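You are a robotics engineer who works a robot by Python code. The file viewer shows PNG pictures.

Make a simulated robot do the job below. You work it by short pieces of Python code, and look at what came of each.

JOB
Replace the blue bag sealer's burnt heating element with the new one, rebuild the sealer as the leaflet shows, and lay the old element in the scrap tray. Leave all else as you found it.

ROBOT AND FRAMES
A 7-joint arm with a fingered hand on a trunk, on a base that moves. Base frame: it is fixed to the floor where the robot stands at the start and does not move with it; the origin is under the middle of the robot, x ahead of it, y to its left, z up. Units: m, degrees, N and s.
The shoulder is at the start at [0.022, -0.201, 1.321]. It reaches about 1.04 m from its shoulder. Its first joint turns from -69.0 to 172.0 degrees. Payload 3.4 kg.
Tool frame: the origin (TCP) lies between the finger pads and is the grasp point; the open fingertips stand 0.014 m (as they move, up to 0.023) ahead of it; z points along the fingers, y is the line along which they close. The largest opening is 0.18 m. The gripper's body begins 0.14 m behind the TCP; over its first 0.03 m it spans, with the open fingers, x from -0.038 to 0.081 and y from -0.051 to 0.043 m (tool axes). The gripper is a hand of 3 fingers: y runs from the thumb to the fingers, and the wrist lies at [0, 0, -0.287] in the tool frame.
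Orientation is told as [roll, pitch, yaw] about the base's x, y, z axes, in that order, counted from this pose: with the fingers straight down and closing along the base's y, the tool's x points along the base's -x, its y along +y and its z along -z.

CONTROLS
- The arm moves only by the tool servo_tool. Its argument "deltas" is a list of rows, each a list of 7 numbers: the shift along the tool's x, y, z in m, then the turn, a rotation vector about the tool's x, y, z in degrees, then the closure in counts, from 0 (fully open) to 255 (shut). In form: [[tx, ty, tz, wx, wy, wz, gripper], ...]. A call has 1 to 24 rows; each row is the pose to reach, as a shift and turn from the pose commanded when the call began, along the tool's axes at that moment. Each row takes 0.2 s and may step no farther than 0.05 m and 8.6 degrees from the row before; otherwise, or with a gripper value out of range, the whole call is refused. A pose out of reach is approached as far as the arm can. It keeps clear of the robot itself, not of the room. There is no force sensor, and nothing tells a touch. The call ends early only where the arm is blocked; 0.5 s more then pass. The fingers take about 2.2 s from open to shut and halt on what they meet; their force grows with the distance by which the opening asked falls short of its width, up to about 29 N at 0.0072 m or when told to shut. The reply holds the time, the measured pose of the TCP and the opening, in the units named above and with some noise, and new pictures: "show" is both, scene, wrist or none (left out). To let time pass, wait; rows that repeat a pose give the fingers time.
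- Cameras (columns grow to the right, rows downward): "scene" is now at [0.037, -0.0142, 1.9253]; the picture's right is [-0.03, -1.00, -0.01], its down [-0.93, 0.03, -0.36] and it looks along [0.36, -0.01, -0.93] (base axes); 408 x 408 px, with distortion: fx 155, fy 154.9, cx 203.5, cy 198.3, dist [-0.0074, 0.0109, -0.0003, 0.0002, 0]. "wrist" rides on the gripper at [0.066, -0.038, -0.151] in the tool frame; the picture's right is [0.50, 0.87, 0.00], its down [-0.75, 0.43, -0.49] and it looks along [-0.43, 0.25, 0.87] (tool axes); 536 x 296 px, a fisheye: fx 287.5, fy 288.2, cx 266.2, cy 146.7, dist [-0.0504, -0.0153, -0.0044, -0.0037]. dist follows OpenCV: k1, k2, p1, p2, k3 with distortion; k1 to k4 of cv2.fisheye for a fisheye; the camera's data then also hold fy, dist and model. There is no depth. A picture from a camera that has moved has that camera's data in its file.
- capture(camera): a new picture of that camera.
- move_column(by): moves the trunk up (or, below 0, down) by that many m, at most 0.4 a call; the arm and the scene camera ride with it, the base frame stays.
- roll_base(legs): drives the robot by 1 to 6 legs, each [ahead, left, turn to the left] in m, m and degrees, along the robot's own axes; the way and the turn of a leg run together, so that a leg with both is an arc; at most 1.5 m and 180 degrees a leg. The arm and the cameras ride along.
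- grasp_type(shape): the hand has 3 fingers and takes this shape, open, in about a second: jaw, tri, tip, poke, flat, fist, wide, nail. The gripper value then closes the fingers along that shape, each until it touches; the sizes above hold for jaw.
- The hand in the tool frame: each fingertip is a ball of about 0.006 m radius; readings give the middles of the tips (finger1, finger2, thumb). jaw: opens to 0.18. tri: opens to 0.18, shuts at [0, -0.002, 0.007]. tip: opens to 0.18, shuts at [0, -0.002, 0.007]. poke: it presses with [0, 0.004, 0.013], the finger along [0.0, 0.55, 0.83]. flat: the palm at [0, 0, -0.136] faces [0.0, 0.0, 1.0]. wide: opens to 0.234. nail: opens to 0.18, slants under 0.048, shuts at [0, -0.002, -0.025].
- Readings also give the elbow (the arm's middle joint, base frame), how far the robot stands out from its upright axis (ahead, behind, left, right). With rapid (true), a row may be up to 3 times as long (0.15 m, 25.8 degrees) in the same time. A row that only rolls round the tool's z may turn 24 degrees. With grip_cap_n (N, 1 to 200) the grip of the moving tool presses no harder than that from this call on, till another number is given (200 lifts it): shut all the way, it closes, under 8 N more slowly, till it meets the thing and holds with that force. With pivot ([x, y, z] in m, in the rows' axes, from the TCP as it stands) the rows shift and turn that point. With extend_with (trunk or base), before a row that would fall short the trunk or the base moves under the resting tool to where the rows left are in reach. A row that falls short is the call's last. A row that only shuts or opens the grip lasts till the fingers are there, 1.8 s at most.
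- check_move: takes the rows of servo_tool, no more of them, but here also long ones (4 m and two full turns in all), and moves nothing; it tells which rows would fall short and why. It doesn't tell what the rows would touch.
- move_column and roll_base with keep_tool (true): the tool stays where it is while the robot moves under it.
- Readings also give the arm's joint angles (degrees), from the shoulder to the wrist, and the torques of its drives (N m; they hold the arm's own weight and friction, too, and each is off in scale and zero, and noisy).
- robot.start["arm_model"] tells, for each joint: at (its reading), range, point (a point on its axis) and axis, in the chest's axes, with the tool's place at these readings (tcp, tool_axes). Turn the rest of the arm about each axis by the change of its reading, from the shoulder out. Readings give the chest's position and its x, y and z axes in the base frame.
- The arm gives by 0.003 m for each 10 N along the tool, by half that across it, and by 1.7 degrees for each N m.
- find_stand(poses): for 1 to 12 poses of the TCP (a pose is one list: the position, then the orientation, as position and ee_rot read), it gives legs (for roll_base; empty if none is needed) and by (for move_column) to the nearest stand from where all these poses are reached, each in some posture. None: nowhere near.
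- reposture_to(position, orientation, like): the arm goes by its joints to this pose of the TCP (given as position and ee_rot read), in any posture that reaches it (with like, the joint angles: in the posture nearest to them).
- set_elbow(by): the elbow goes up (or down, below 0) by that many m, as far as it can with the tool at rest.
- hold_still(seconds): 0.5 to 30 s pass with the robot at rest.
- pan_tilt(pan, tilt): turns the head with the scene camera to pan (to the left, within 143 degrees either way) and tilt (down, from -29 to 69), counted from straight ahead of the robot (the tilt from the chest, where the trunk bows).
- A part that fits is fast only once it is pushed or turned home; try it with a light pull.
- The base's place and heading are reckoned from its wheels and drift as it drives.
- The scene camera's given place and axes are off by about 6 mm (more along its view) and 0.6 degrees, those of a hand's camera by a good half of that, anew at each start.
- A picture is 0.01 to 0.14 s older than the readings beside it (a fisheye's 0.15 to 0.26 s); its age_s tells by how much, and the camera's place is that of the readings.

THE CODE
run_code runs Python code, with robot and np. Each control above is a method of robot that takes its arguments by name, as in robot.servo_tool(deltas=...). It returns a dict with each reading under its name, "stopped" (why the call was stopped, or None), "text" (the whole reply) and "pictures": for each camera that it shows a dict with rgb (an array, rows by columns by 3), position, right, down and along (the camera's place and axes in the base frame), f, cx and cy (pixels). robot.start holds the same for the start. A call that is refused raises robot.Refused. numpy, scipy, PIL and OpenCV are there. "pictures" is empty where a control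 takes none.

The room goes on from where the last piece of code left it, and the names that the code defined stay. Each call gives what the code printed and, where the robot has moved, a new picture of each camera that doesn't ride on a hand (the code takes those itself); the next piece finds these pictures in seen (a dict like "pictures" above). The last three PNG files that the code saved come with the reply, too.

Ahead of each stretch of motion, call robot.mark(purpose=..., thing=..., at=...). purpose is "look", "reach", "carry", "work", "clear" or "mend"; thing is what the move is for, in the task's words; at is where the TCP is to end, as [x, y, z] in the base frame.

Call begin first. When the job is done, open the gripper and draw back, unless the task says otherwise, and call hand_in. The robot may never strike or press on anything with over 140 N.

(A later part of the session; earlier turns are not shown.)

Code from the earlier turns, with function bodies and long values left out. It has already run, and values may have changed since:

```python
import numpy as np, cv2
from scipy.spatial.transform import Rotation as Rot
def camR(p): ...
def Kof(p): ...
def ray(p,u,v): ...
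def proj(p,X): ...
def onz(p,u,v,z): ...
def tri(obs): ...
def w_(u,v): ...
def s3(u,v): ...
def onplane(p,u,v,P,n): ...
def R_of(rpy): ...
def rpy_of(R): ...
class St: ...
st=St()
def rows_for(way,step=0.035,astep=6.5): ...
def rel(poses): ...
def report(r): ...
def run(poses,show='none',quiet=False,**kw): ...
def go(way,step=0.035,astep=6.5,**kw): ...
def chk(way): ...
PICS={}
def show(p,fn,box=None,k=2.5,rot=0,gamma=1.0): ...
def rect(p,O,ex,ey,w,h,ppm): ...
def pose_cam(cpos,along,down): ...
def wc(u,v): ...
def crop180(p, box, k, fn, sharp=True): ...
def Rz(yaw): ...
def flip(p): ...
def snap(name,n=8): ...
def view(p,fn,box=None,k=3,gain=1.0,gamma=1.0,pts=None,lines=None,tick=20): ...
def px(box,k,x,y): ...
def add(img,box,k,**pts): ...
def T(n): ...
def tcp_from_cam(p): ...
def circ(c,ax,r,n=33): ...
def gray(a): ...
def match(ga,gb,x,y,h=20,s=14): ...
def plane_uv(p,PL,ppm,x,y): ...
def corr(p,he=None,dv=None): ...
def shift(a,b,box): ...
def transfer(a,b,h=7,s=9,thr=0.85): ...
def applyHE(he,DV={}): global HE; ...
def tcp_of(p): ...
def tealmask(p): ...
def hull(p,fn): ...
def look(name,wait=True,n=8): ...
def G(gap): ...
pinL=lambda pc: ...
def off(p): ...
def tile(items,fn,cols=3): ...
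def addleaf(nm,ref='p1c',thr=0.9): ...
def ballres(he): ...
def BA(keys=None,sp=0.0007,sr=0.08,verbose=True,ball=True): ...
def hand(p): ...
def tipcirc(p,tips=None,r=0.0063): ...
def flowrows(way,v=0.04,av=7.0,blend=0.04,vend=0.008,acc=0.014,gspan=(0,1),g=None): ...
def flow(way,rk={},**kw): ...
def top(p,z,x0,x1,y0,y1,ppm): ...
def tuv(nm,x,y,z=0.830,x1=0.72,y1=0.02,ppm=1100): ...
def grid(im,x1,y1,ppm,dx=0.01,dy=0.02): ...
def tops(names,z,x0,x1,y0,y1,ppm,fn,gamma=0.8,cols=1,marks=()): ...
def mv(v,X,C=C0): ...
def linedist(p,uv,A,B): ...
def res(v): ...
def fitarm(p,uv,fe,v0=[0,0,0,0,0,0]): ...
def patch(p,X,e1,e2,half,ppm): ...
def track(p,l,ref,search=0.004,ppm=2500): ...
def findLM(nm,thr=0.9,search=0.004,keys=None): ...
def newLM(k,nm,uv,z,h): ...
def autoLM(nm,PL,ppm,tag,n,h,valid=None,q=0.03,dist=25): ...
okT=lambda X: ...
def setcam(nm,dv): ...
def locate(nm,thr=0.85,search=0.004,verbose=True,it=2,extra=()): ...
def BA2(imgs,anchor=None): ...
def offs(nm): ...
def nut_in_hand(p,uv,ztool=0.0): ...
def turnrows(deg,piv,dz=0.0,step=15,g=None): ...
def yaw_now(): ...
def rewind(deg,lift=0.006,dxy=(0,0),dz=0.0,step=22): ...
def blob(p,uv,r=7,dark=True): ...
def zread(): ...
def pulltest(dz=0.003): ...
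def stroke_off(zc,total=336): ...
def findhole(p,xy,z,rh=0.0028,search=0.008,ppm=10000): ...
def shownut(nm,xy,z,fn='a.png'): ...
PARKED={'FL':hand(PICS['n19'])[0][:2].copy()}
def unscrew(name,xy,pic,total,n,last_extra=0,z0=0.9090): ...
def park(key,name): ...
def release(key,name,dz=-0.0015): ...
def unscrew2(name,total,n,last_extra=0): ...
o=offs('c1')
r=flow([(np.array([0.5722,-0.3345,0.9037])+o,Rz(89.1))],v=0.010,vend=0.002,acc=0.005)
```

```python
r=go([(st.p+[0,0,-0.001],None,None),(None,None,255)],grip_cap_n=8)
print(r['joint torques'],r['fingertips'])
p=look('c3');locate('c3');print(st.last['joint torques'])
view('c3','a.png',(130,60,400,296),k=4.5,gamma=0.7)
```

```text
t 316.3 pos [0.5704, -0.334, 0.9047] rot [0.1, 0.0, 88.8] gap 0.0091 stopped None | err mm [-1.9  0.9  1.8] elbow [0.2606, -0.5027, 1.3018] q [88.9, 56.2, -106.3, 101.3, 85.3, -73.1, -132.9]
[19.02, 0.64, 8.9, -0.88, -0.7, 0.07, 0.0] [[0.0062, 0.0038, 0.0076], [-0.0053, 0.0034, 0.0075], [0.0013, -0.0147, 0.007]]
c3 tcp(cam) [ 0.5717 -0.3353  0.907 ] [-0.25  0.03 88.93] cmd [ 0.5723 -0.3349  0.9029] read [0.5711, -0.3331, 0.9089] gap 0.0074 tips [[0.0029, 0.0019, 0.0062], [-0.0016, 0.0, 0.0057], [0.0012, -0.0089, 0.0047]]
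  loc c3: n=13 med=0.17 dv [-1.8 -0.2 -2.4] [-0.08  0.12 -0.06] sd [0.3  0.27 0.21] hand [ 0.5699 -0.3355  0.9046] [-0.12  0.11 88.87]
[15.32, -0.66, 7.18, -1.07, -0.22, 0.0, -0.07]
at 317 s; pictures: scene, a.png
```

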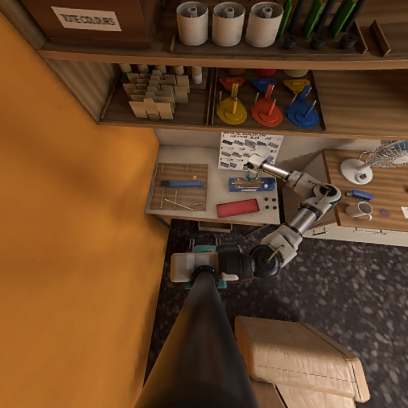

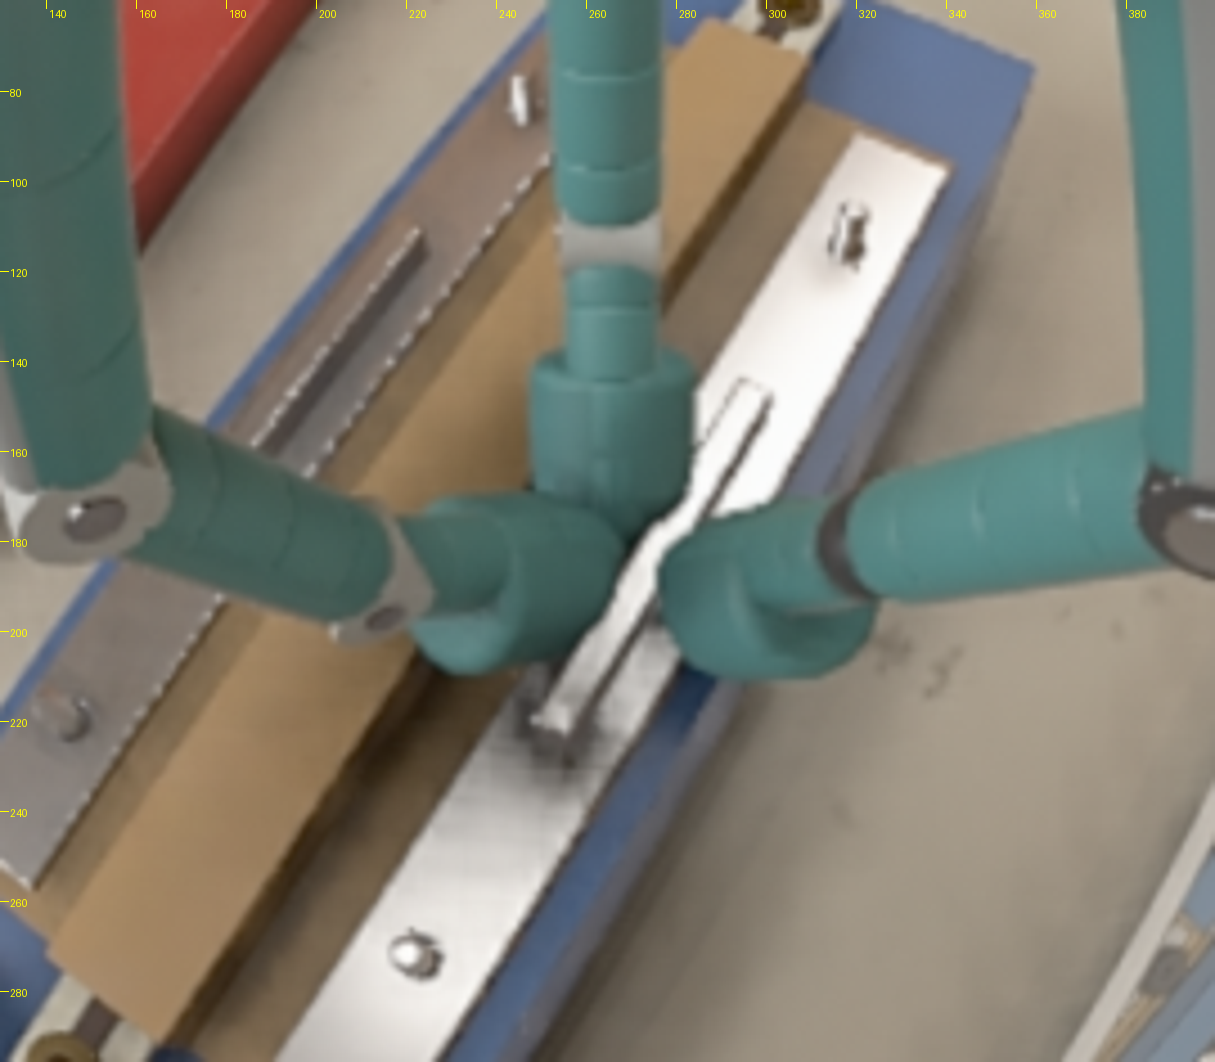

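```python
p=look('c4');locate('c4');print(st.last['joint torques'])
view('c4','a.png',(130,60,400,296),k=4.5,gamma=0.7)
print(robot.start['text'][:3000])
```

```text
c4 tcp(cam) [ 0.5724 -0.3355  0.9069] [-0.13 -0.08 88.82] cmd [ 0.5723 -0.3349  0.9029] read [0.5714, -0.3329, 0.9089] gap 0.0066 tips [[-0.0004, 0.0051, 0.0046], [0.0051, -0.0036, 0.002], [0.0, -0.0084, 0.0054]]
  loc c4: n=13 med=0.20 dv [-1.7  1.   1. ] [-0.02 -0.05  0.13] sd [0.29 0.26 0.22] hand [ 0.5708 -0.3346  0.9079] [-0.18 -0.06 88.94]
[15.86, -0.07, 7.05, -1.31, -0.36, -0.16, -0.05]
time_s: 0.0
position: [0.3209, -0.5707, 1.0832]
ee_rot: [0.0, 0.1, 0.1]
finger_gap: 0.1798
shape: jaw
fingertips: [[0.0826, 0.0476, 0.0071], [-0.0826, 0.0484, 0.0067], [-0.0003, -0.0957, 0.0064]]
joint angles: [72.1, 106.1, -66.6, 123.1, 96.9, -92.1, -71.9]
joint torques: [4.64, 6.6, 9.73, -2.13, -0.89, -0.02, -0.02]
elbow: [-0.05, -0.5782, 1.3589]
trunk travel left (down, up): [-0.427, 0.116]
robot x, y, heading: [-0.0035, -0.0017, 0.1]
stands out: [0.413, 0.257, 0.239, 0.675]
chest position: [0.0049, -0.0083, 1.3211]
chest axes: [[1.0, 0.0001, -0.0092], [0.0, 1.0, 0.0064], [0.0092, -0.0064, 0.9999]]
head pan, tilt: [-1.8, 68.8]
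at 317 s; pictures: scene, a.png
```

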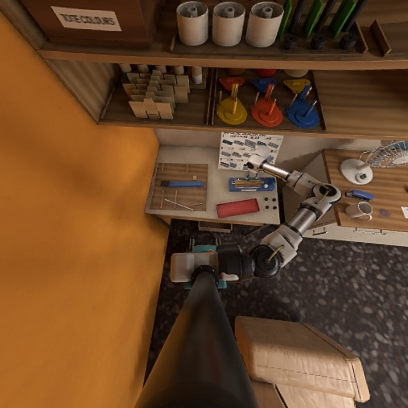

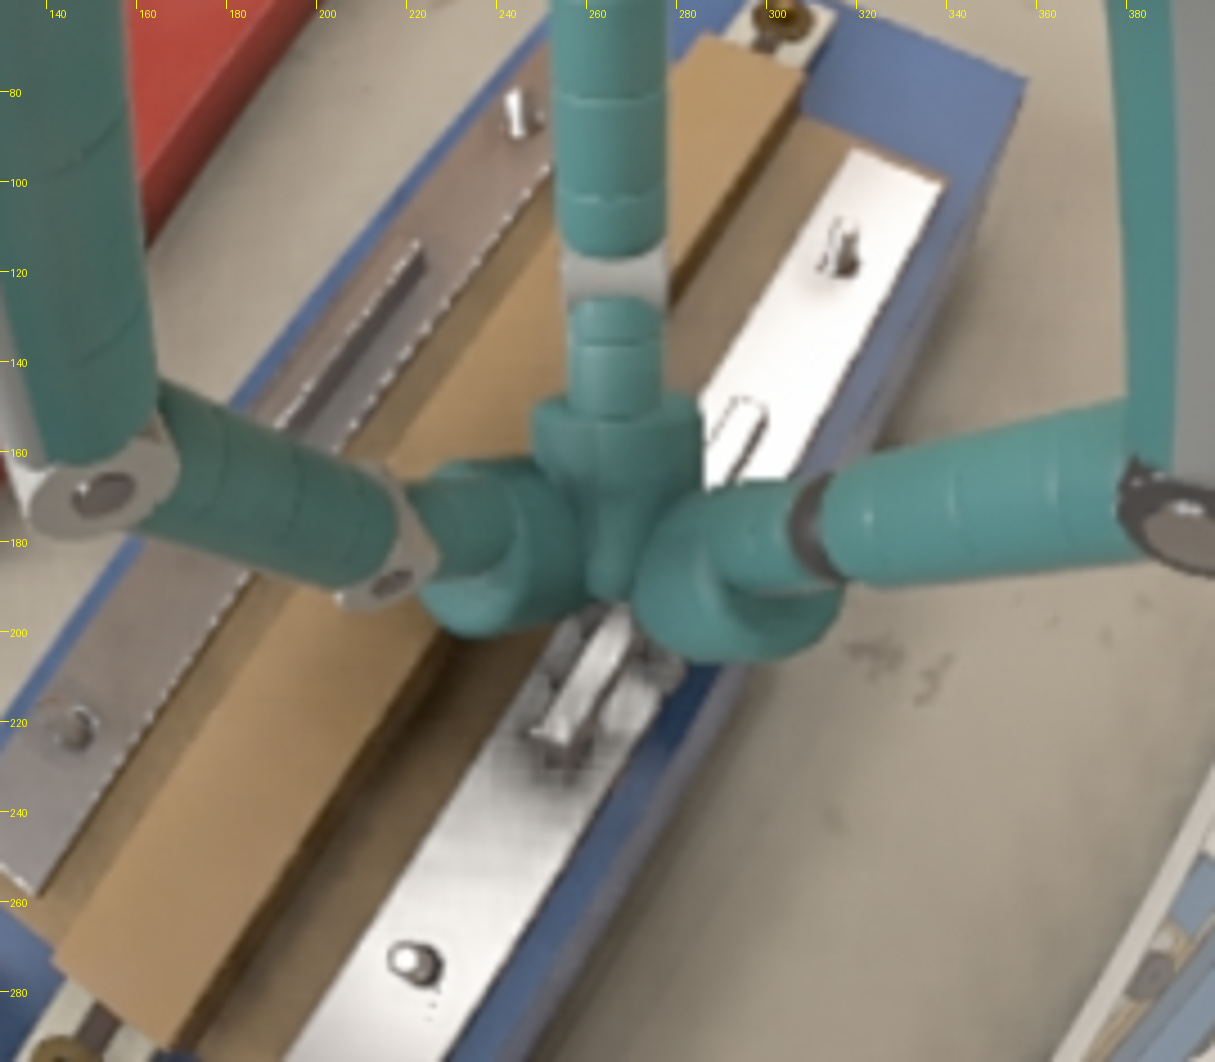

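```python
robot.mark(purpose='mend',thing='back clamp strip',at=[0.565,-0.3345,0.94])
r=go([(st.p+[0,0,0.012],None,None),([0.565,-0.3345,0.94],None,G(0.03))],step=0.014)
r=robot.grasp_type(shape='nail');st.last=r;st.g=0.0;print(r['text'])
r=go([(None,None,G(0.03))]);print(r['fingertips'])
p=look('c5');locate('c5')
view('c5','a.png',k=2.5,gamma=0.7)
```

```text
t 318.5 pos [0.5634, -0.3347, 0.9393] rot [0.1, -0.1, 88.9] gap 0.0309 stopped None | err mm [-1.6 -0.2 -0.7] elbow [0.2519, -0.5091, 1.321] q [92.5, 58.0, -105.9, 104.5, 87.2, -76.1, -132.2]
time_s: 319.4
position: [0.5637, -0.3345, 0.9395]
ee_rot: [0.1, -0.1, 88.9]
finger_gap: 0.18
shape: nail
fingertips: [[0.0833, 0.0481, 0.0075], [-0.0827, 0.0481, 0.008], [0.0002, -0.0963, 0.0075]]
joint angles: [92.5, 58.0, -105.9, 104.4, 87.2, -76.2, -132.3]
joint torques: [19.24, -0.52, 9.96, -1.1, -0.88, -0.01, -0.01]
elbow: [0.2519, -0.5091, 1.321]
trunk travel left (down, up): [-0.427, 0.116]
robot x, y, heading: [-0.0035, -0.0017, 0.1]
stands out: [0.668, 0.256, 0.239, 0.596]
chest position: [0.0069, -0.0077, 1.3195]
chest axes: [[0.9999, 0.0, -0.0114], [0.0, 1.0, 0.0051], [0.0114, -0.0051, 0.9999]]
head pan, tilt: [-1.8, 68.8]
t 321.9 pos [0.5637, -0.3346, 0.9394] rot [0.1, -0.1, 88.9] gap 0.0306 stopped None | err mm [-1.3 -0.1 -0.6] elbow [0.2519, -0.5091, 1.321] q [92.5, 58.0, -105.9, 104.4, 87.2, -76.2, -132.3]
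[[0.0193, 0.0101, -0.0255], [-0.0185, 0.0097, -0.025], [0.0001, -0.0211, -0.0245]]
c5 tcp(cam) [ 0.564  -0.3347  0.9403] [ 0.09  0.01 88.96] cmd [ 0.565  -0.3345  0.94  ] read [0.5637, -0.3346, 0.9395] gap 0.0302 tips [[0.0193, 0.0101, -0.0255], [-0.0185, 0.0097, -0.025], [0.0001, -0.0211, -0.0245]]
  loc c5: n=7 med=0.49 dv [-0.9 -0.6 -0.4] [-0.03 -0.03 -0.  ] sd [0.41 0.38 0.42] hand [ 0.5631 -0.3353  0.9399] [ 0.06  0.04 88.96]
at 322 s; pictures: scene, a.png
```

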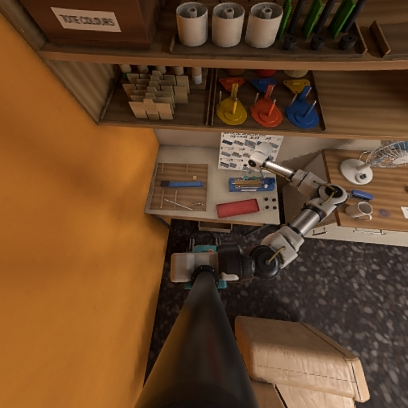

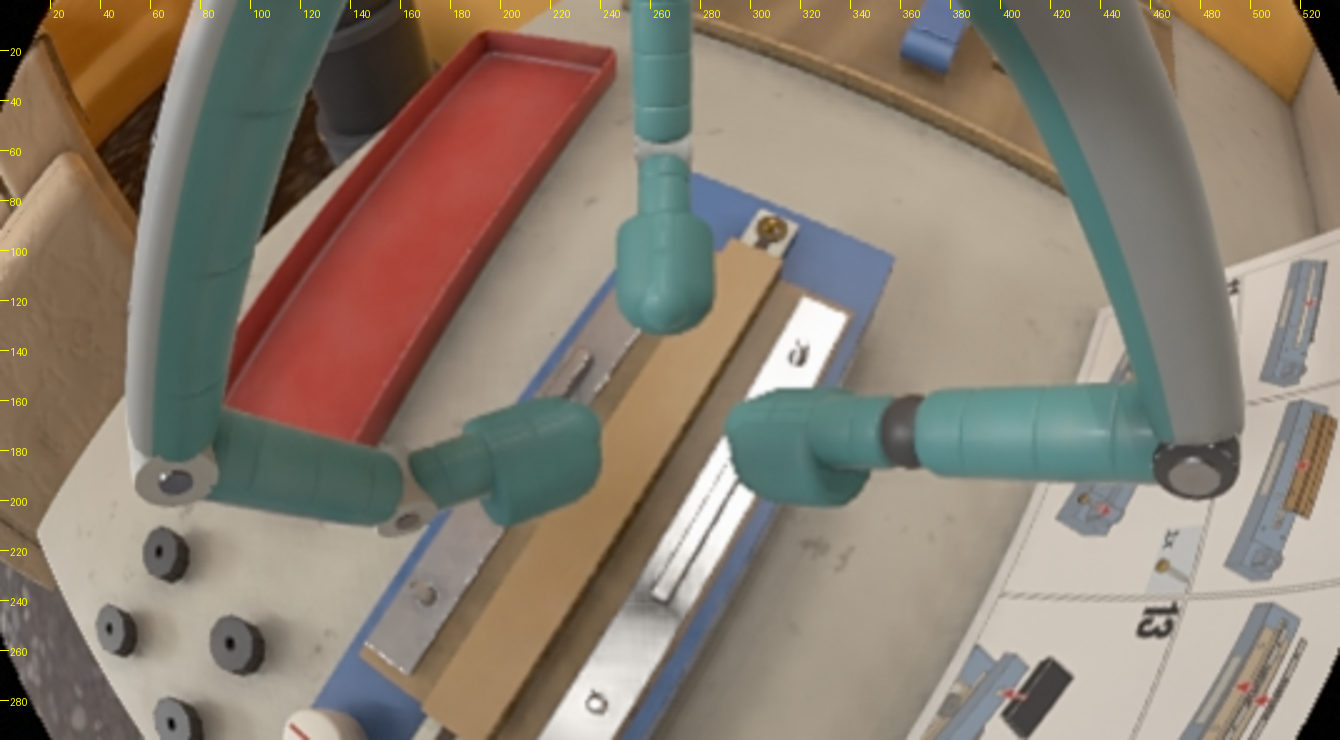

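```python
def fplane(nm,az,uvs):
    p=PICS[nm];P,R=hand(p)
    a=np.radians(az);d=np.array([np.cos(a),np.sin(a),0]);n=np.array([-np.sin(a),np.cos(a),0])
    for u,v in uvs:
        X=R.T@(onplane(p,u,v,P,R@n)-P);print(nm,az,(u,v),'r',round(X@d*1e3,1),'z',round(X[2]*1e3,1))
view('c5','a.png',(130,130,290,240),k=8,gamma=0.6,tick=10,lines=tipcirc(PICS['c5']))
view('c5','b.png',(270,130,430,240),k=8,gamma=0.6,tick=10,lines=tipcirc(PICS['c5']))
view('c5','c.png',(215,40,315,150),k=8,gamma=0.6,tick=10,lines=tipcirc(PICS['c5']))
```

```text
at 322 s; pictures: a.png, b.png, c.png
```

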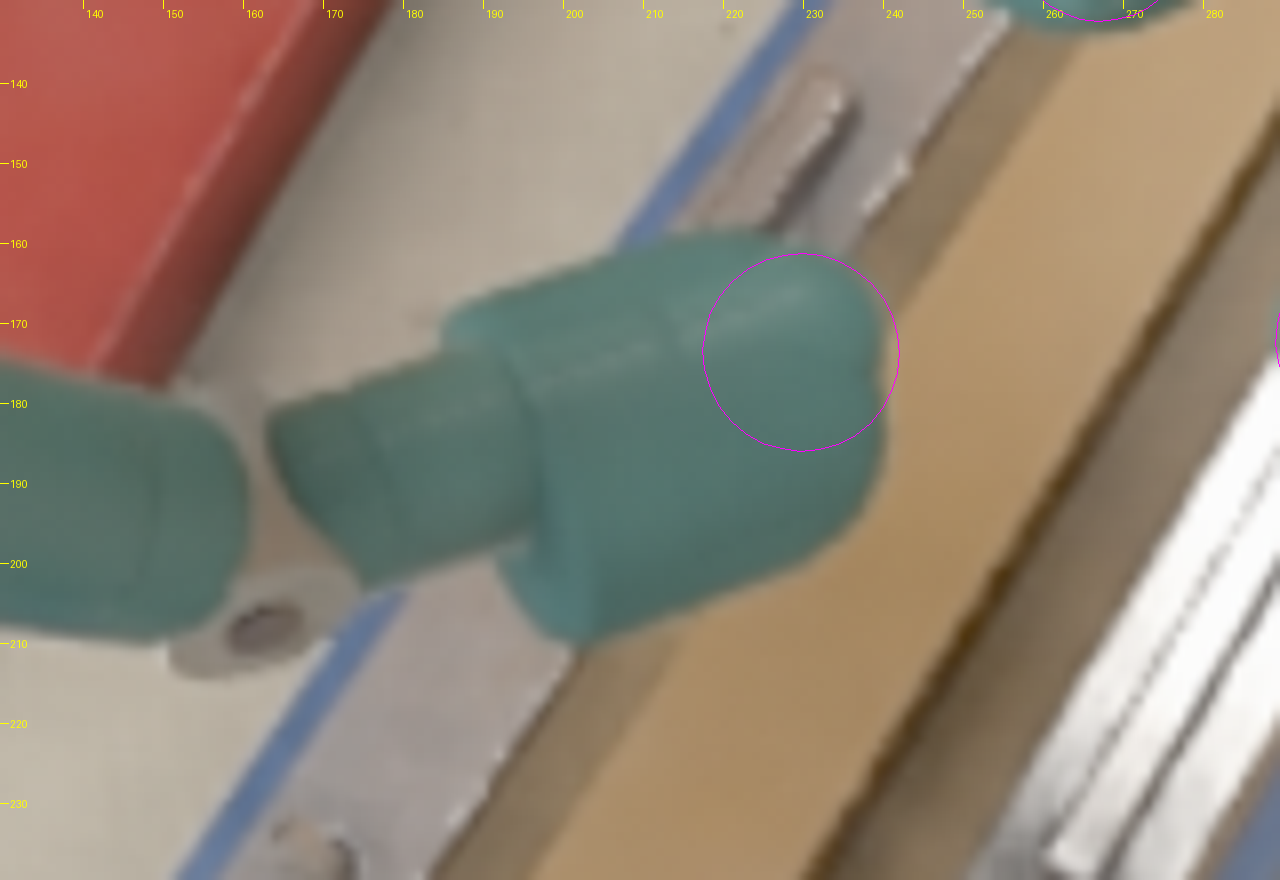

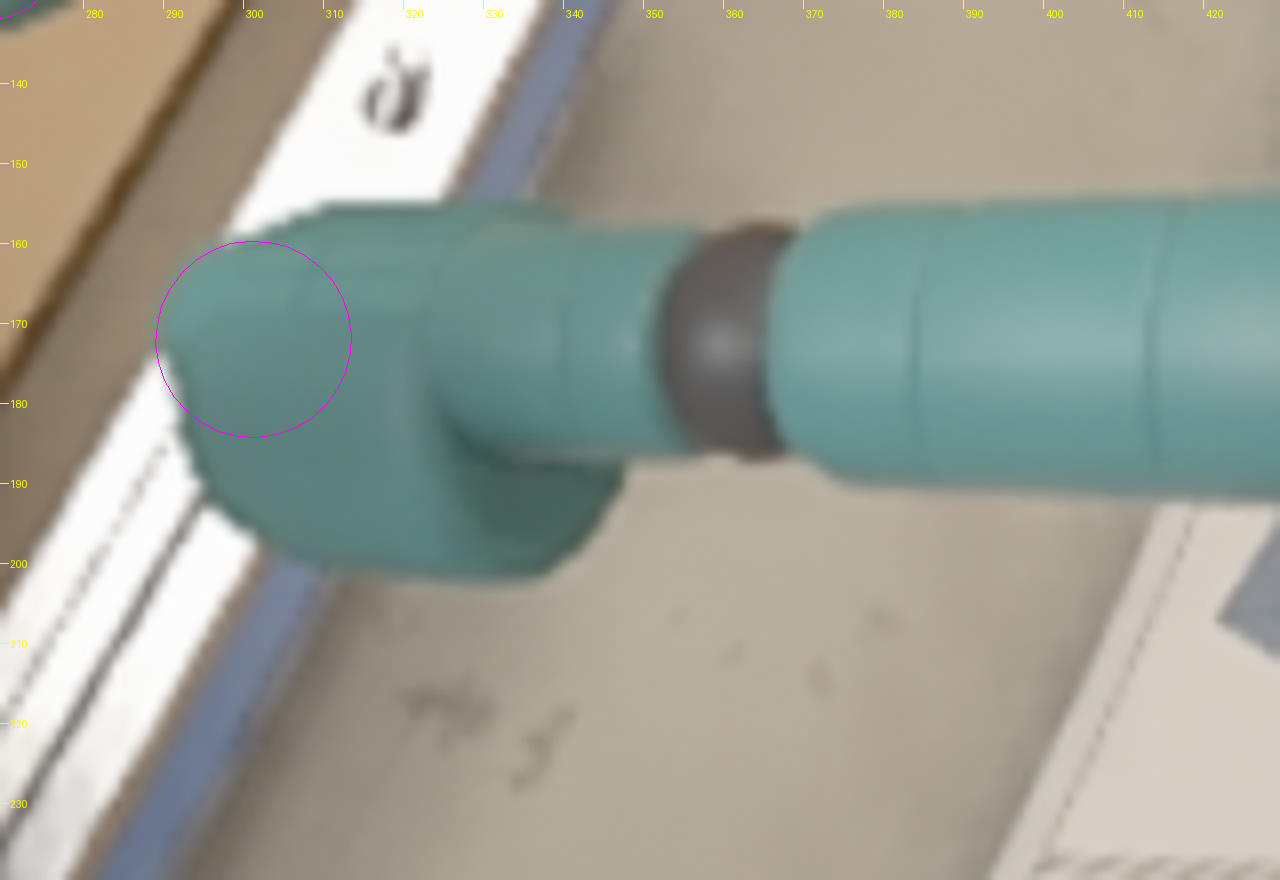

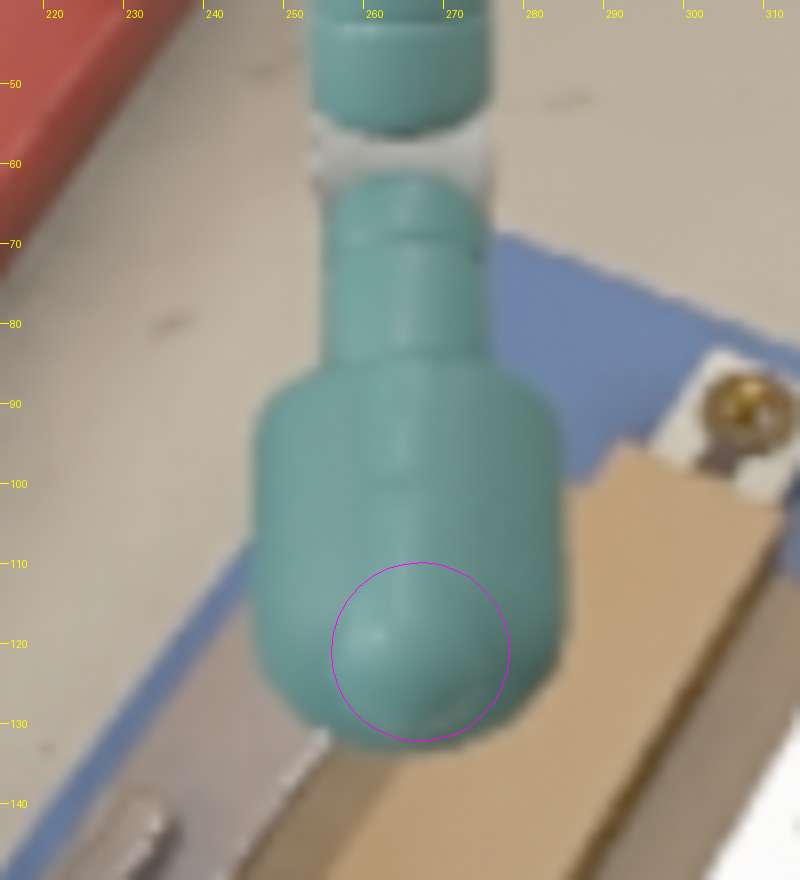

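```python
fplane('c5',30,[(162,192),(230,173.5),(72,182)])
fplane('c5',-90,[(360,172),(301,172),(472,178)])
fplane('c2',30,[(200,196),(243,192),(134,172)])
fplane('c2',-90,[(320,184),(291,192),(402,174)])
print(PICS['c2']['read']['fingertips'])
view('c2','a.png',(170,150,350,230),k=8,gamma=0.6,tick=10,lines=tipcirc(PICS['c2']))
view('c2','b.png',(225,85,305,180),k=8,gamma=0.6,tick=10,lines=tipcirc(PICS['c2']))
```

```text
c5 30 (162, 192) r 55.5 z -39.5
c5 30 (230, 173.5) r 21.4 z -23.6
c5 30 (72, 182) r 81.7 z -78.9
c5 -90 (360, 172) r 46.8 z -50.6
c5 -90 (301, 172) r 20.9 z -24.1
c5 -90 (472, 178) r 85.1 z -82.8
c2 30 (200, 196) r 41.0 z -15.8
c2 30 (243, 192) r 16.9 z 9.0
c2 30 (134, 172) r 59.0 z -64.8
c2 -90 (320, 184) r 32.4 z -21.2
c2 -90 (291, 192) r 17.5 z 8.9
c2 -90 (402, 174) r 61.9 z -63.8
[[0.0158, 0.0069, 0.0069], [-0.014, 0.008, 0.0074], [-0.0003, -0.0177, 0.0078]]
at 322 s; pictures: a.png, b.png
```

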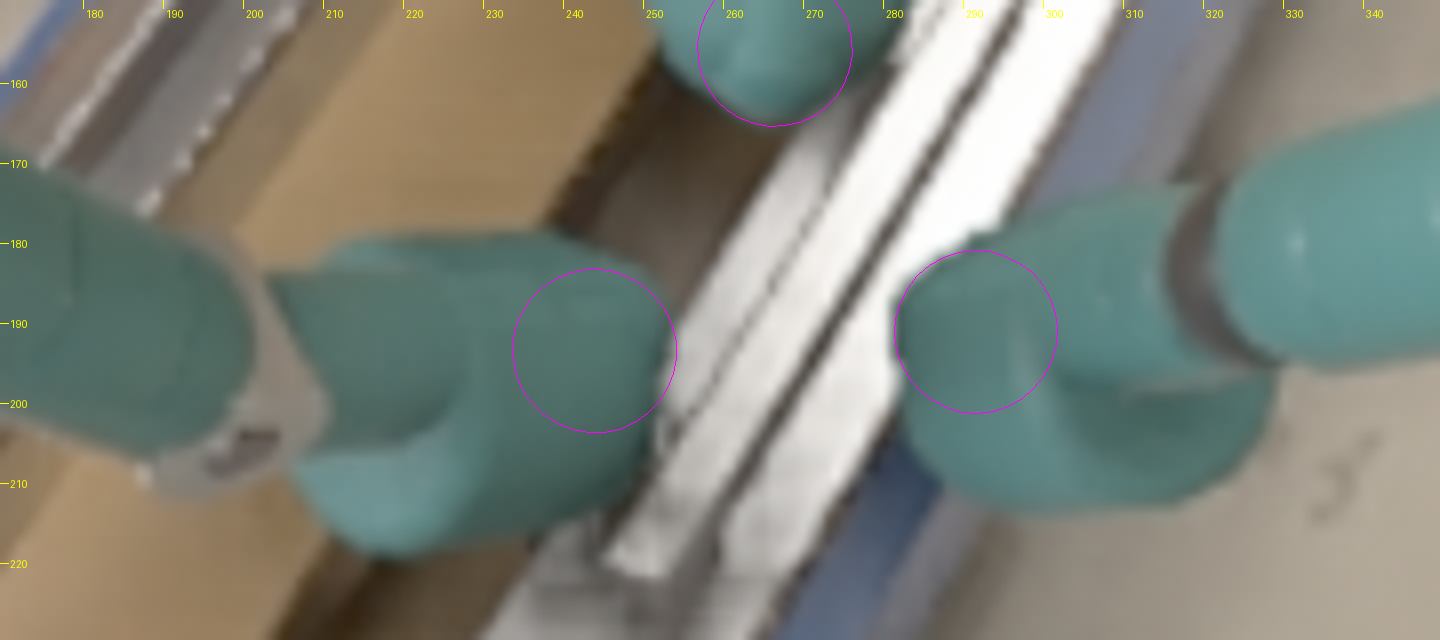

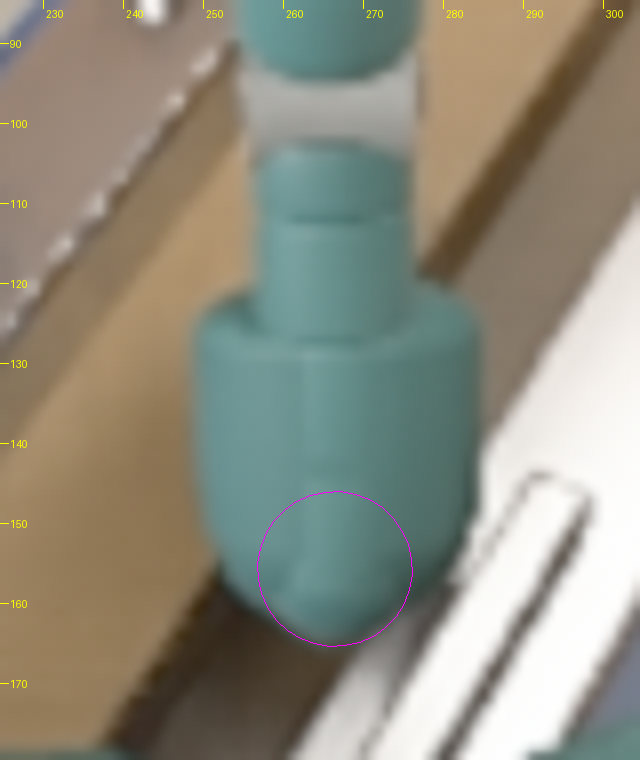

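```python
def toolray(nm,u,v):
    p=PICS[nm];P,R=hand(p);return R.T@(p['position']-P),R.T@ray(p,u,v)
def Rzz(a): return Rot.from_euler('z',a,degrees=True).as_matrix()
def sym(nm,obs):
    A=np.zeros((3,3));b=np.zeros(3);L=[]
    for az,(u,v) in obs:
        o,d=toolray(nm,u,v);o=Rzz(-az)@o;d=Rzz(-az)@d;d/=np.linalg.norm(d);M=np.eye(3)-np.outer(d,d);A+=M;b+=M@o;L.append((M,o))
    X=np.linalg.solve(A,b);return np.round(X*1e3,1),[round(np.linalg.norm(M@(X-o))*1e3,1) for M,o in L]
print('nail DIP',sym('c5',[(30,(162,193)),(-90,(360,172.5)),(150,(265,59))]))
print('nail tip',sym('c5',[(30,(228,173)),(-90,(301,172)),(150,(266,121))]))
print('jaw DIP',sym('c2',[(30,(201,195)),(-90,(321,184)),(150,(265,98))]))
print('jaw tip',sym('c2',[(30,(243,192)),(-90,(291,191)),(150,(266,155))]))
# outline of back face of the pad in link coordinates
def linkcoords(nm,az,uvs,T,D,s):
    a=(T-D)/np.linalg.norm(T-D);lat=np.array([0,1.,0]);lat-=a*(a@lat);dor=np.cross(lat,a);dor*=np.sign(dor[0])
    for u,v in uvs:
        o,d=toolray(nm,u,v);o=Rzz(-az)@o*1e3;d=Rzz(-az)@d;c=T-a*s;X=o+d*((c-o)@a)/(d@a);print(az,(u,v),'lat',round((X-c)@lat,1),'dorsal',round((X-c)@dor,1))
Tn=sym('c5',[(30,(228,173)),(-90,(301,172)),(150,(266,121))])[0];Dn=sym('c5',[(30,(162,193)),(-90,(360,172.5)),(150,(265,59))])[0]
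Tj=sym('c2',[(30,(243,192)),(-90,(291,191)),(150,(266,155))])[0];Dj=sym('c2',[(30,(201,195)),(-90,(321,184)),(150,(265,98))])[0]
for T,D in((Tn,Dn),(Tj,Dj)): print(np.linalg.norm(T-D),np.degrees(np.arctan2(D[0]-T[0],T[2]-D[2])))
for s in(18,20):
    print('s',s)
    linkcoords('c2',-90,[(329,197),(327,205),(320,211),(311,210),(304,203),(301,194)],Tj,Dj,s)
    linkcoords('c2',30,[(206,208),(211,216),(218,218),(225,212),(228,203),(229,193),(213,180)],Tj,Dj,s)
```

```text
nail DIP (array([ 51. ,  -2.1, -45. ]), [np.float64(4.0), np.float64(3.8), np.float64(2.1)])
nail tip (array([ 21.6,   0.3, -24.4]), [np.float64(0.7), np.float64(0.6), np.float64(0.2)])
jaw DIP (array([ 37.2,  -0.9, -23. ]), [np.float64(3.4), np.float64(4.4), np.float64(1.8)])
jaw tip (array([17.1, -0.3,  8.3]), [np.float64(0.1), np.float64(0.2), np.float64(0.1)])
35.978882695270016 54.98182928773316
37.20295687173266 32.70746220732235
s 18
-90 (329, 197) lat -4.8 dorsal 15.8
-90 (327, 205) lat 0.2 dorsal 17.0
-90 (320, 211) lat 6.0 dorsal 14.4
-90 (311, 210) lat 9.1 dorsal 8.5
-90 (304, 203) lat 8.4 dorsal 2.3
-90 (301, 194) lat 5.3 dorsal -2.2
30 (206, 208) lat 0.2 dorsal 17.9
30 (211, 216) lat -5.9 dorsal 17.4
30 (218, 218) lat -9.6 dorsal 13.6
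30 (225, 212) lat -9.5 dorsal 7.4
30 (228, 203) lat -6.5 dorsal 2.7
30 (229, 193) lat -2.3 dorsal -1.1
30 (213, 180) lat 10.8 dorsal 4.0
s 20
-90 (329, 197) lat -3.7 dorsal 14.4
-90 (327, 205) lat 1.1 dorsal 15.6
-90 (320, 211) lat 6.9 dorsal 13.1
-90 (311, 210) lat 9.9 dorsal 7.3
-90 (304, 203) lat 9.2 dorsal 1.1
-90 (301, 194) lat 6.2 dorsal -3.2
30 (206, 208) lat -0.8 dorsal 16.5
30 (211, 216) lat -6.7 dorsal 16.0
30 (218, 218) lat -10.4 dorsal 12.3
30 (225, 212) lat -10.3 dorsal 6.1
30 (228, 203) lat -7.3 dorsal 1.5
30 (229, 193) lat -3.1 dorsal -2.3
30 (213, 180) lat 9.7 dorsal 2.8
at 322 s; pictures: none, as the robot has not moved
```

```python
tile([('c1',(190,110,340,230),6,dict(gamma=0.5,tick=10)),('c2',(190,110,340,230),6,dict(gamma=0.5,tick=10))],'a.png',cols=2)
tile([('relFR',(180,100,350,230),5,dict(gamma=0.7,tick=10)),('n29',(180,100,350,230),5,dict(gamma=0.7,tick=10))],'b.png',cols=2)
```

```text
at 322 s; pictures: a.png, b.png
```

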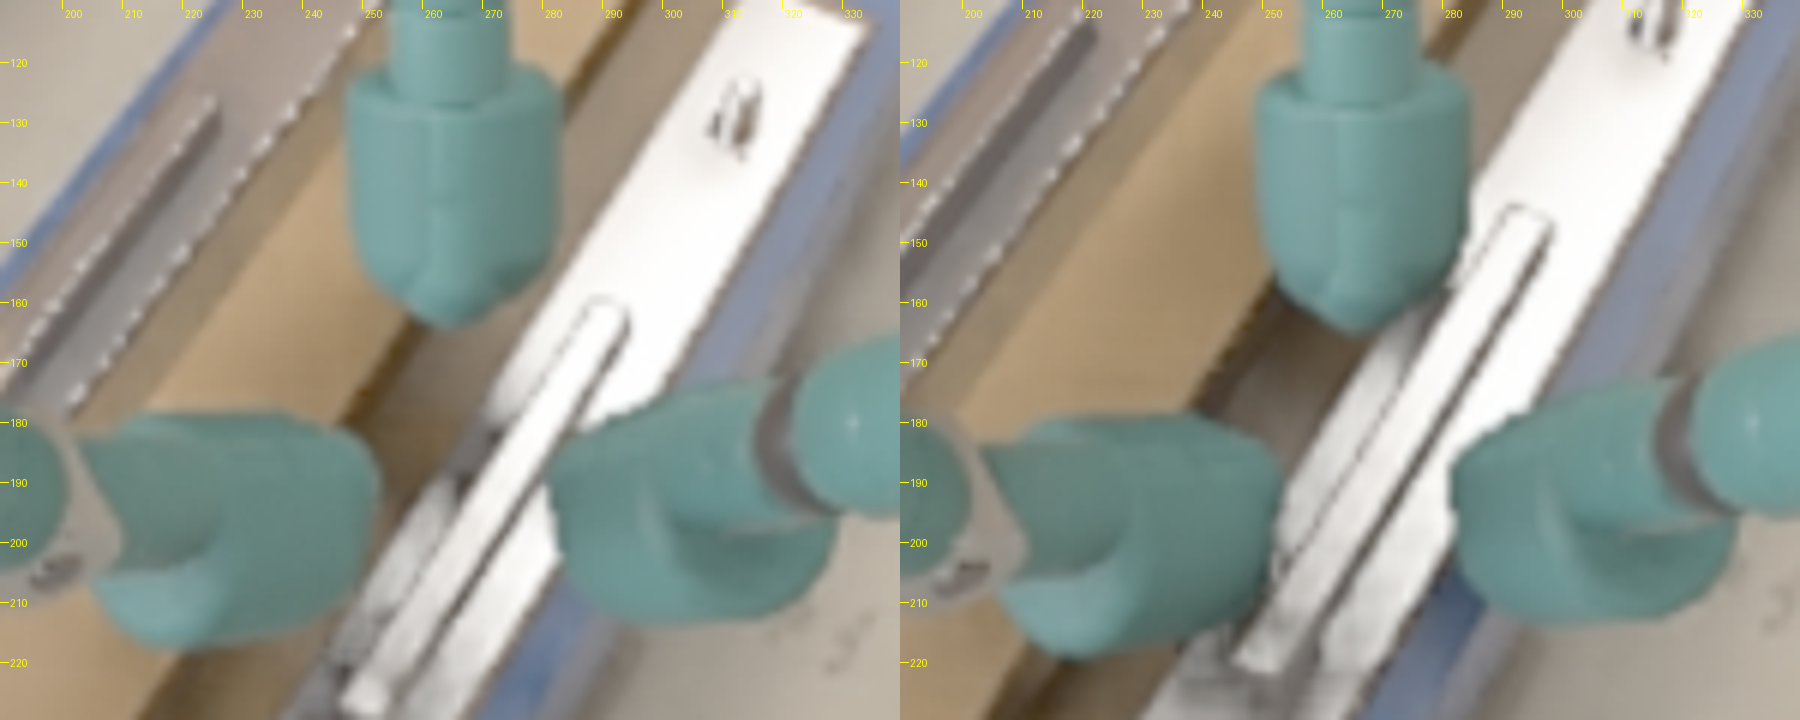

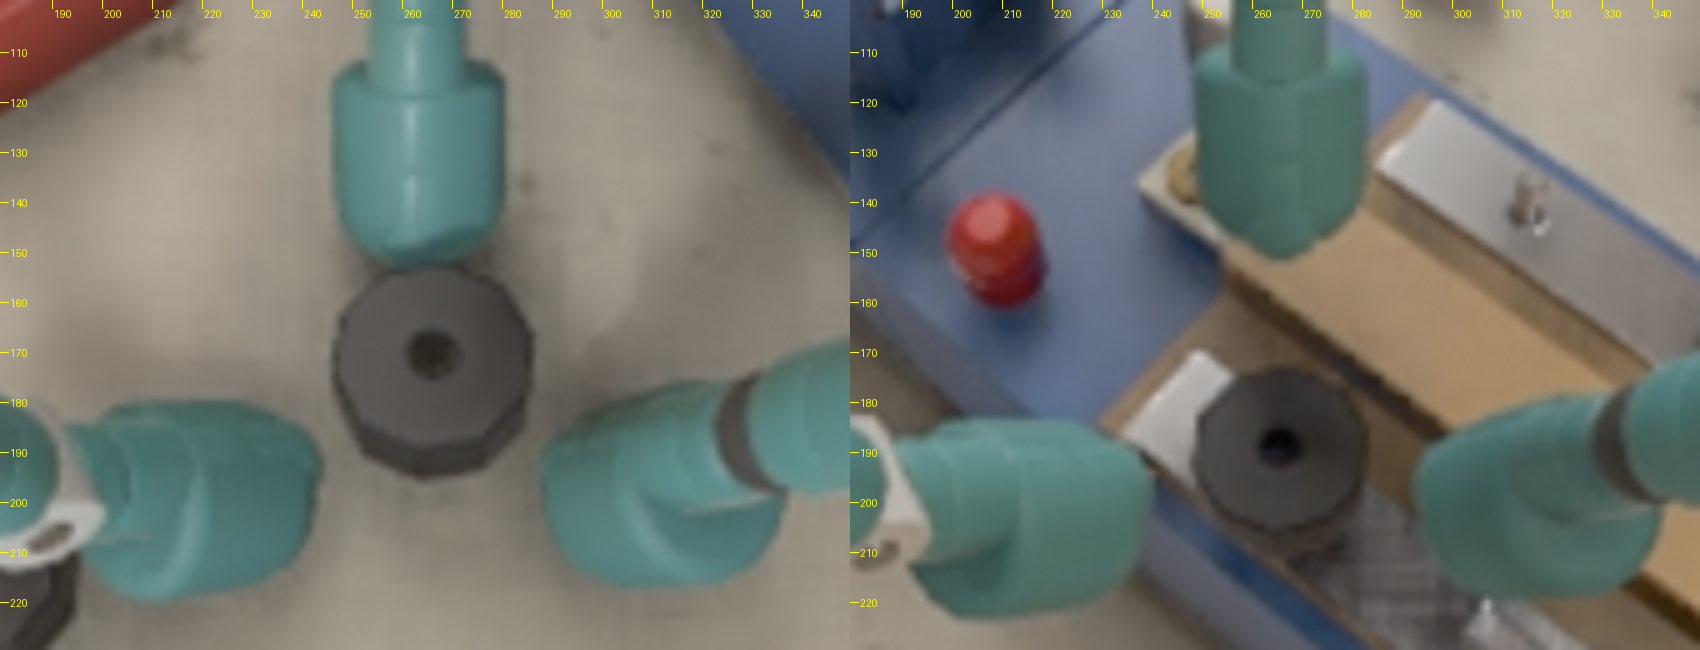

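```python
o=offs('c5');print(o)
robot.mark(purpose='reach',thing='back clamp strip',at=[0.5725,-0.3345,0.872])
r=flow([(np.array([0.5725,-0.3345,0.90])+[0.0008,0.0002,0],Rz(89.1)),(np.array([0.5725,-0.3345,0.881])+[0.0008,0.0002,0],Rz(89.1))],v=0.016,vend=0.002,acc=0.006,g=G(0.019),gspan=(0,0.4))
print(r['joint torques'],r['fingertips'])
p=look('c6');locate('c6');print(st.last['joint torques'])
view('c6','a.png',(130,30,400,296),k=4.5,gamma=0.7,lines=tipcirc(PICS['c6']))
```

```text
[0.0019 0.0008 0.0001]
t 324.3 pos [0.573, -0.3324, 0.8824] rot [0.1, -0.1, 88.9] gap 0.0183 stopped None | err mm [-0.3  1.9  1.4] elbow [0.2667, -0.5001, 1.2943] q [86.6, 55.1, -106.7, 99.7, 84.0, -71.0, -133.0]
[19.88, 1.22, 9.8, -0.43, -0.94, 0.06, 0.05] [[0.0131, 0.0075, -0.025], [-0.0139, 0.0084, -0.0247], [0.0001, -0.0155, -0.0251]]
c6 tcp(cam) [ 0.5723 -0.3344  0.8827] [-0.09  0.01 88.95] cmd [ 0.5733 -0.3343  0.881 ] read [0.5729, -0.3324, 0.8823] gap 0.0183 tips [[0.0131, 0.0075, -0.025], [-0.0139, 0.0084, -0.0247], [0.0001, -0.0155, -0.0251]]
  loc c6: n=8 med=0.10 dv [-0.2  0.3 -0.5] [-0.07 -0.   -0.05] sd [0.28 0.24 0.24] hand [ 0.572  -0.3342  0.8822] [-0.09  0.07 88.9 ]
[20.15, 1.34, 9.81, -0.89, -0.85, 0.01, 0.0]
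at 325 s; pictures: scene, a.png
```

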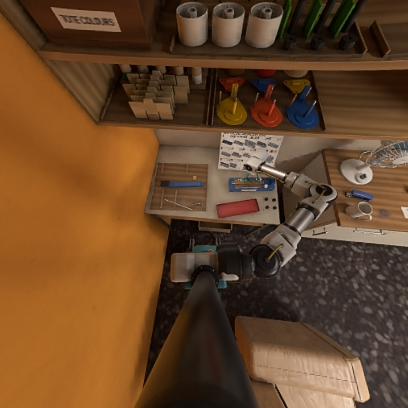

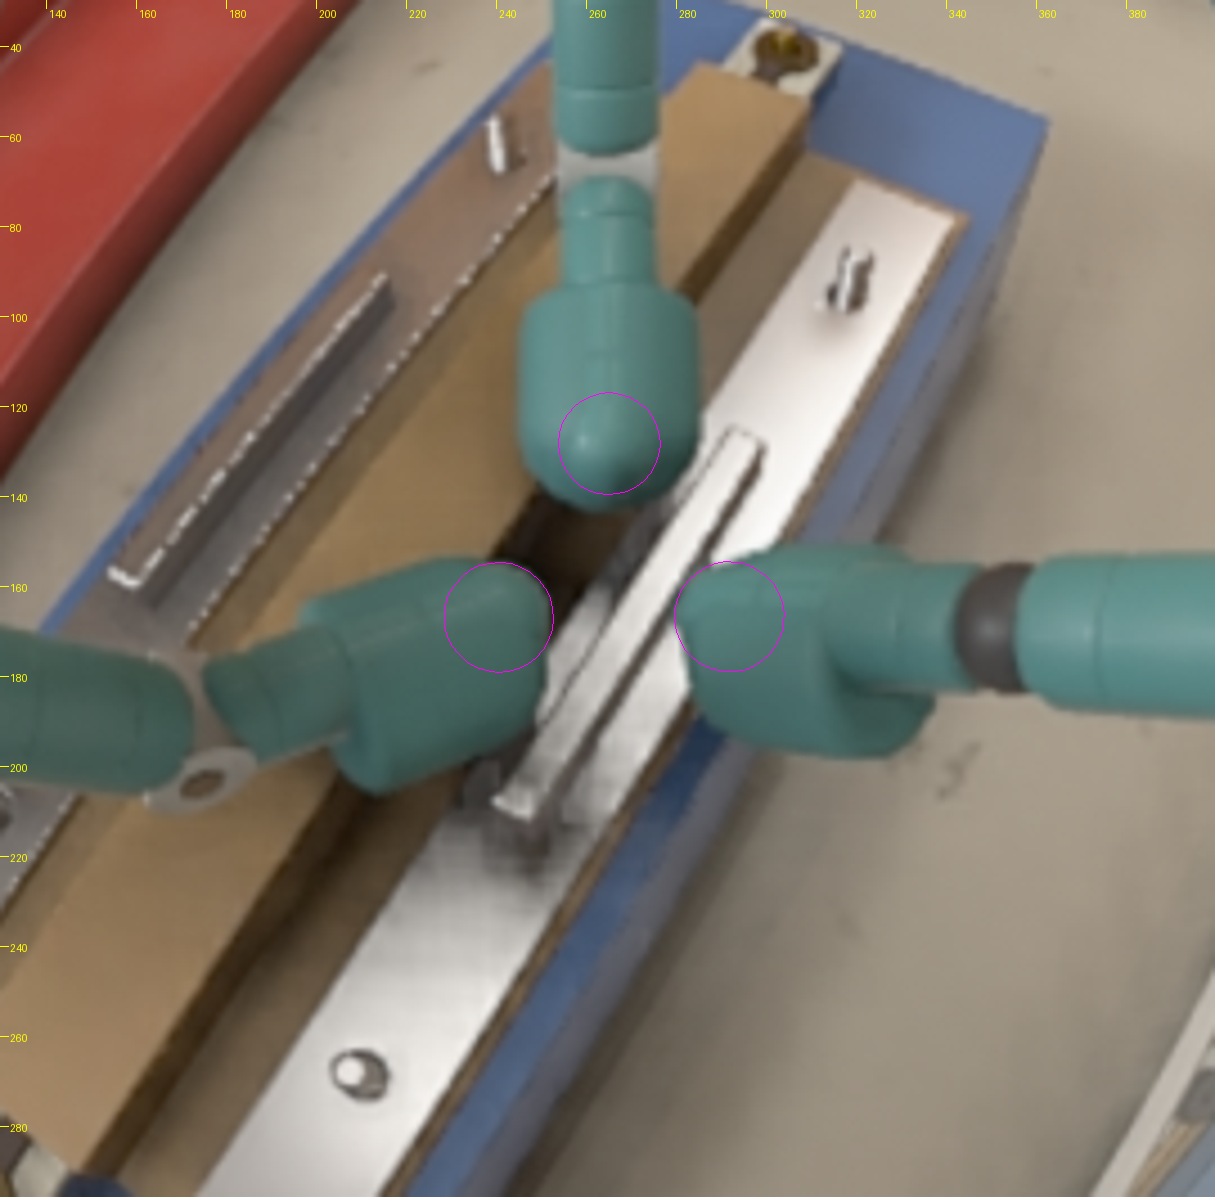

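```python
def descend(zs,dxy=(0,0),thr=0.0016,tq=1.8):
    e0=zread()-st.p[2];t0=st.last['joint torques'][0]
    for z in zs:
        r=run([(np.array([st.p[0]+dxy[0],st.p[1]+dxy[1],z]),st.R,st.g)],quiet=True);dxy=(0,0)
        e=zread()-st.p[2];print(f'  cmd z {z:.4f} read {zread():.4f} err {e*1e3:.1f} tq',r['joint torques'][:4],'tips z',[f[2] for f in r['fingertips']])
        if r['stopped'] or (t0-r['joint torques'][0]>tq and e-e0>0.0003) or e-e0>thr+0.001: break
    return r
r=descend([0.876,0.873,0.871,0.8695],dxy=(0.0005,0))
p=look('c7');locate('c7');print(st.last['joint torques'])
view('c7','a.png',(130,30,400,296),k=4.5,gamma=0.7,lines=tipcirc(PICS['c7']))
```

```text
cmd z 0.8760 read 0.8767 err 0.7 tq [19.81, 1.39, 9.39, -0.68] tips z [-0.025, -0.0247, -0.0251]
  cmd z 0.8730 read 0.8764 err 3.4 tq [18.22, 0.75, 8.57, -1.01] tips z [-0.0255, -0.0258, -0.0251]
c7 tcp(cam) [ 0.5741 -0.3335  0.8746] [ 0.15 -0.06 88.93] cmd [ 0.5738 -0.3343  0.873 ] read [0.5735, -0.3323, 0.8762] gap 0.0192 tips [[0.0135, 0.0076, -0.0249], [-0.0132, 0.0076, -0.0258], [0.0001, -0.0155, -0.0251]]
  loc c7: n=10 med=0.19 dv [-0.5 -0.5  0.6] [-0.05 -0.06  0.05] sd [0.21 0.22 0.23] hand [ 0.5735 -0.334   0.8752] [ 0.08 -0.01 88.97]
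[18.39, 0.71, 8.23, -0.86, -0.4, -0.27, -0.07]
at 327 s; pictures: scene, a.png
```

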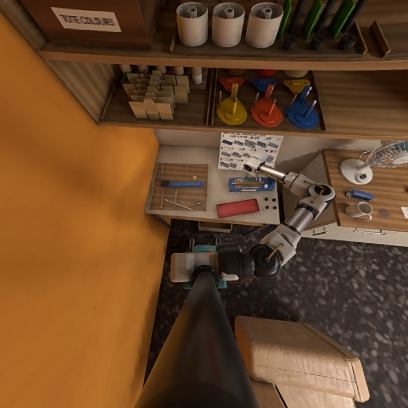

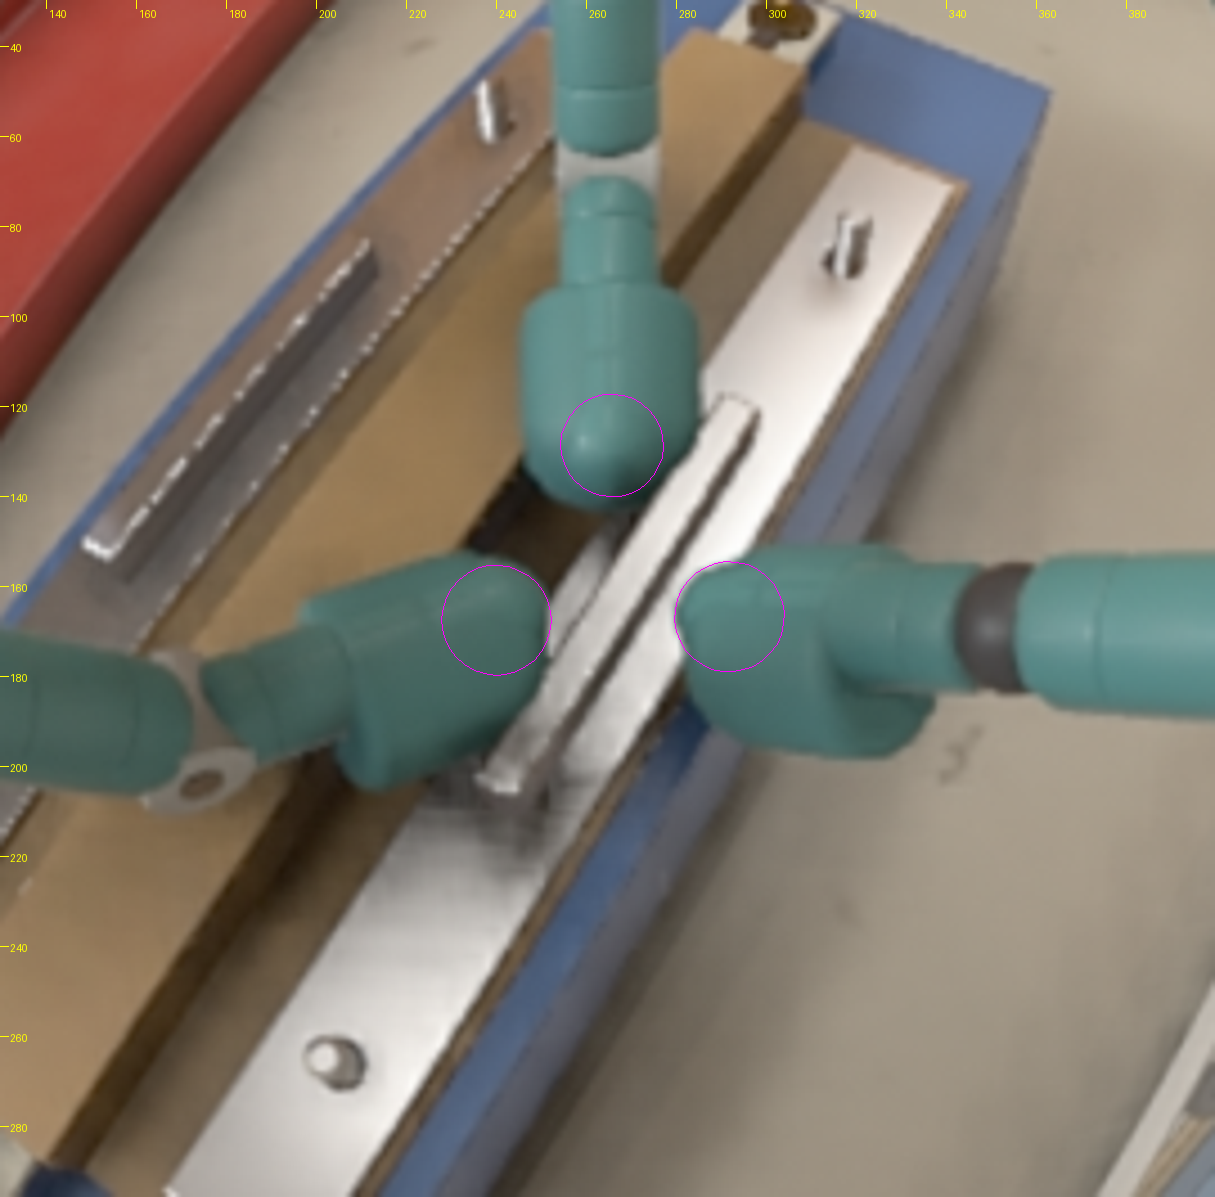

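```python
a,b=PICS['c6'],PICS['c7']
for nm,box in [('f1 DIP',(160,180,200,205)),('f1 pad',(196,165,225,195)),('f1 PIP',(60,170,110,205)),('th DIP',(335,158,365,180)),('th pad',(295,160,335,190)),('th PIP',(455,175,495,200)),('f2 DIP',(256,55,274,95))]:
    print(nm,shift(a,b,box))
tile([('c6',(190,80,340,215),6,dict(gamma=0.5,tick=10)),('c7',(190,80,340,215),6,dict(gamma=0.5,tick=10))],'a.png',cols=2)
```

```text
f1 DIP (array([-0.9525, -0.1675], dtype=float32), 0.7928746425378981)
f1 pad (array([-0.8934,  0.2318], dtype=float32), 0.9281765536077895)
f1 PIP (array([-1.1573,  0.1574], dtype=float32), 0.977326594755017)
th DIP (array([-0.0218, -0.0179], dtype=float32), 0.9995070155548796)
th pad (array([ 0.0438, -0.0239], dtype=float32), 0.9981594824698912)
th PIP (array([ 0.0251, -0.0263], dtype=float32), 0.9997942060507642)
f2 DIP (array([0.5062, 0.1488], dtype=float32), 0.947015980590367)
at 327 s; pictures: a.png
```

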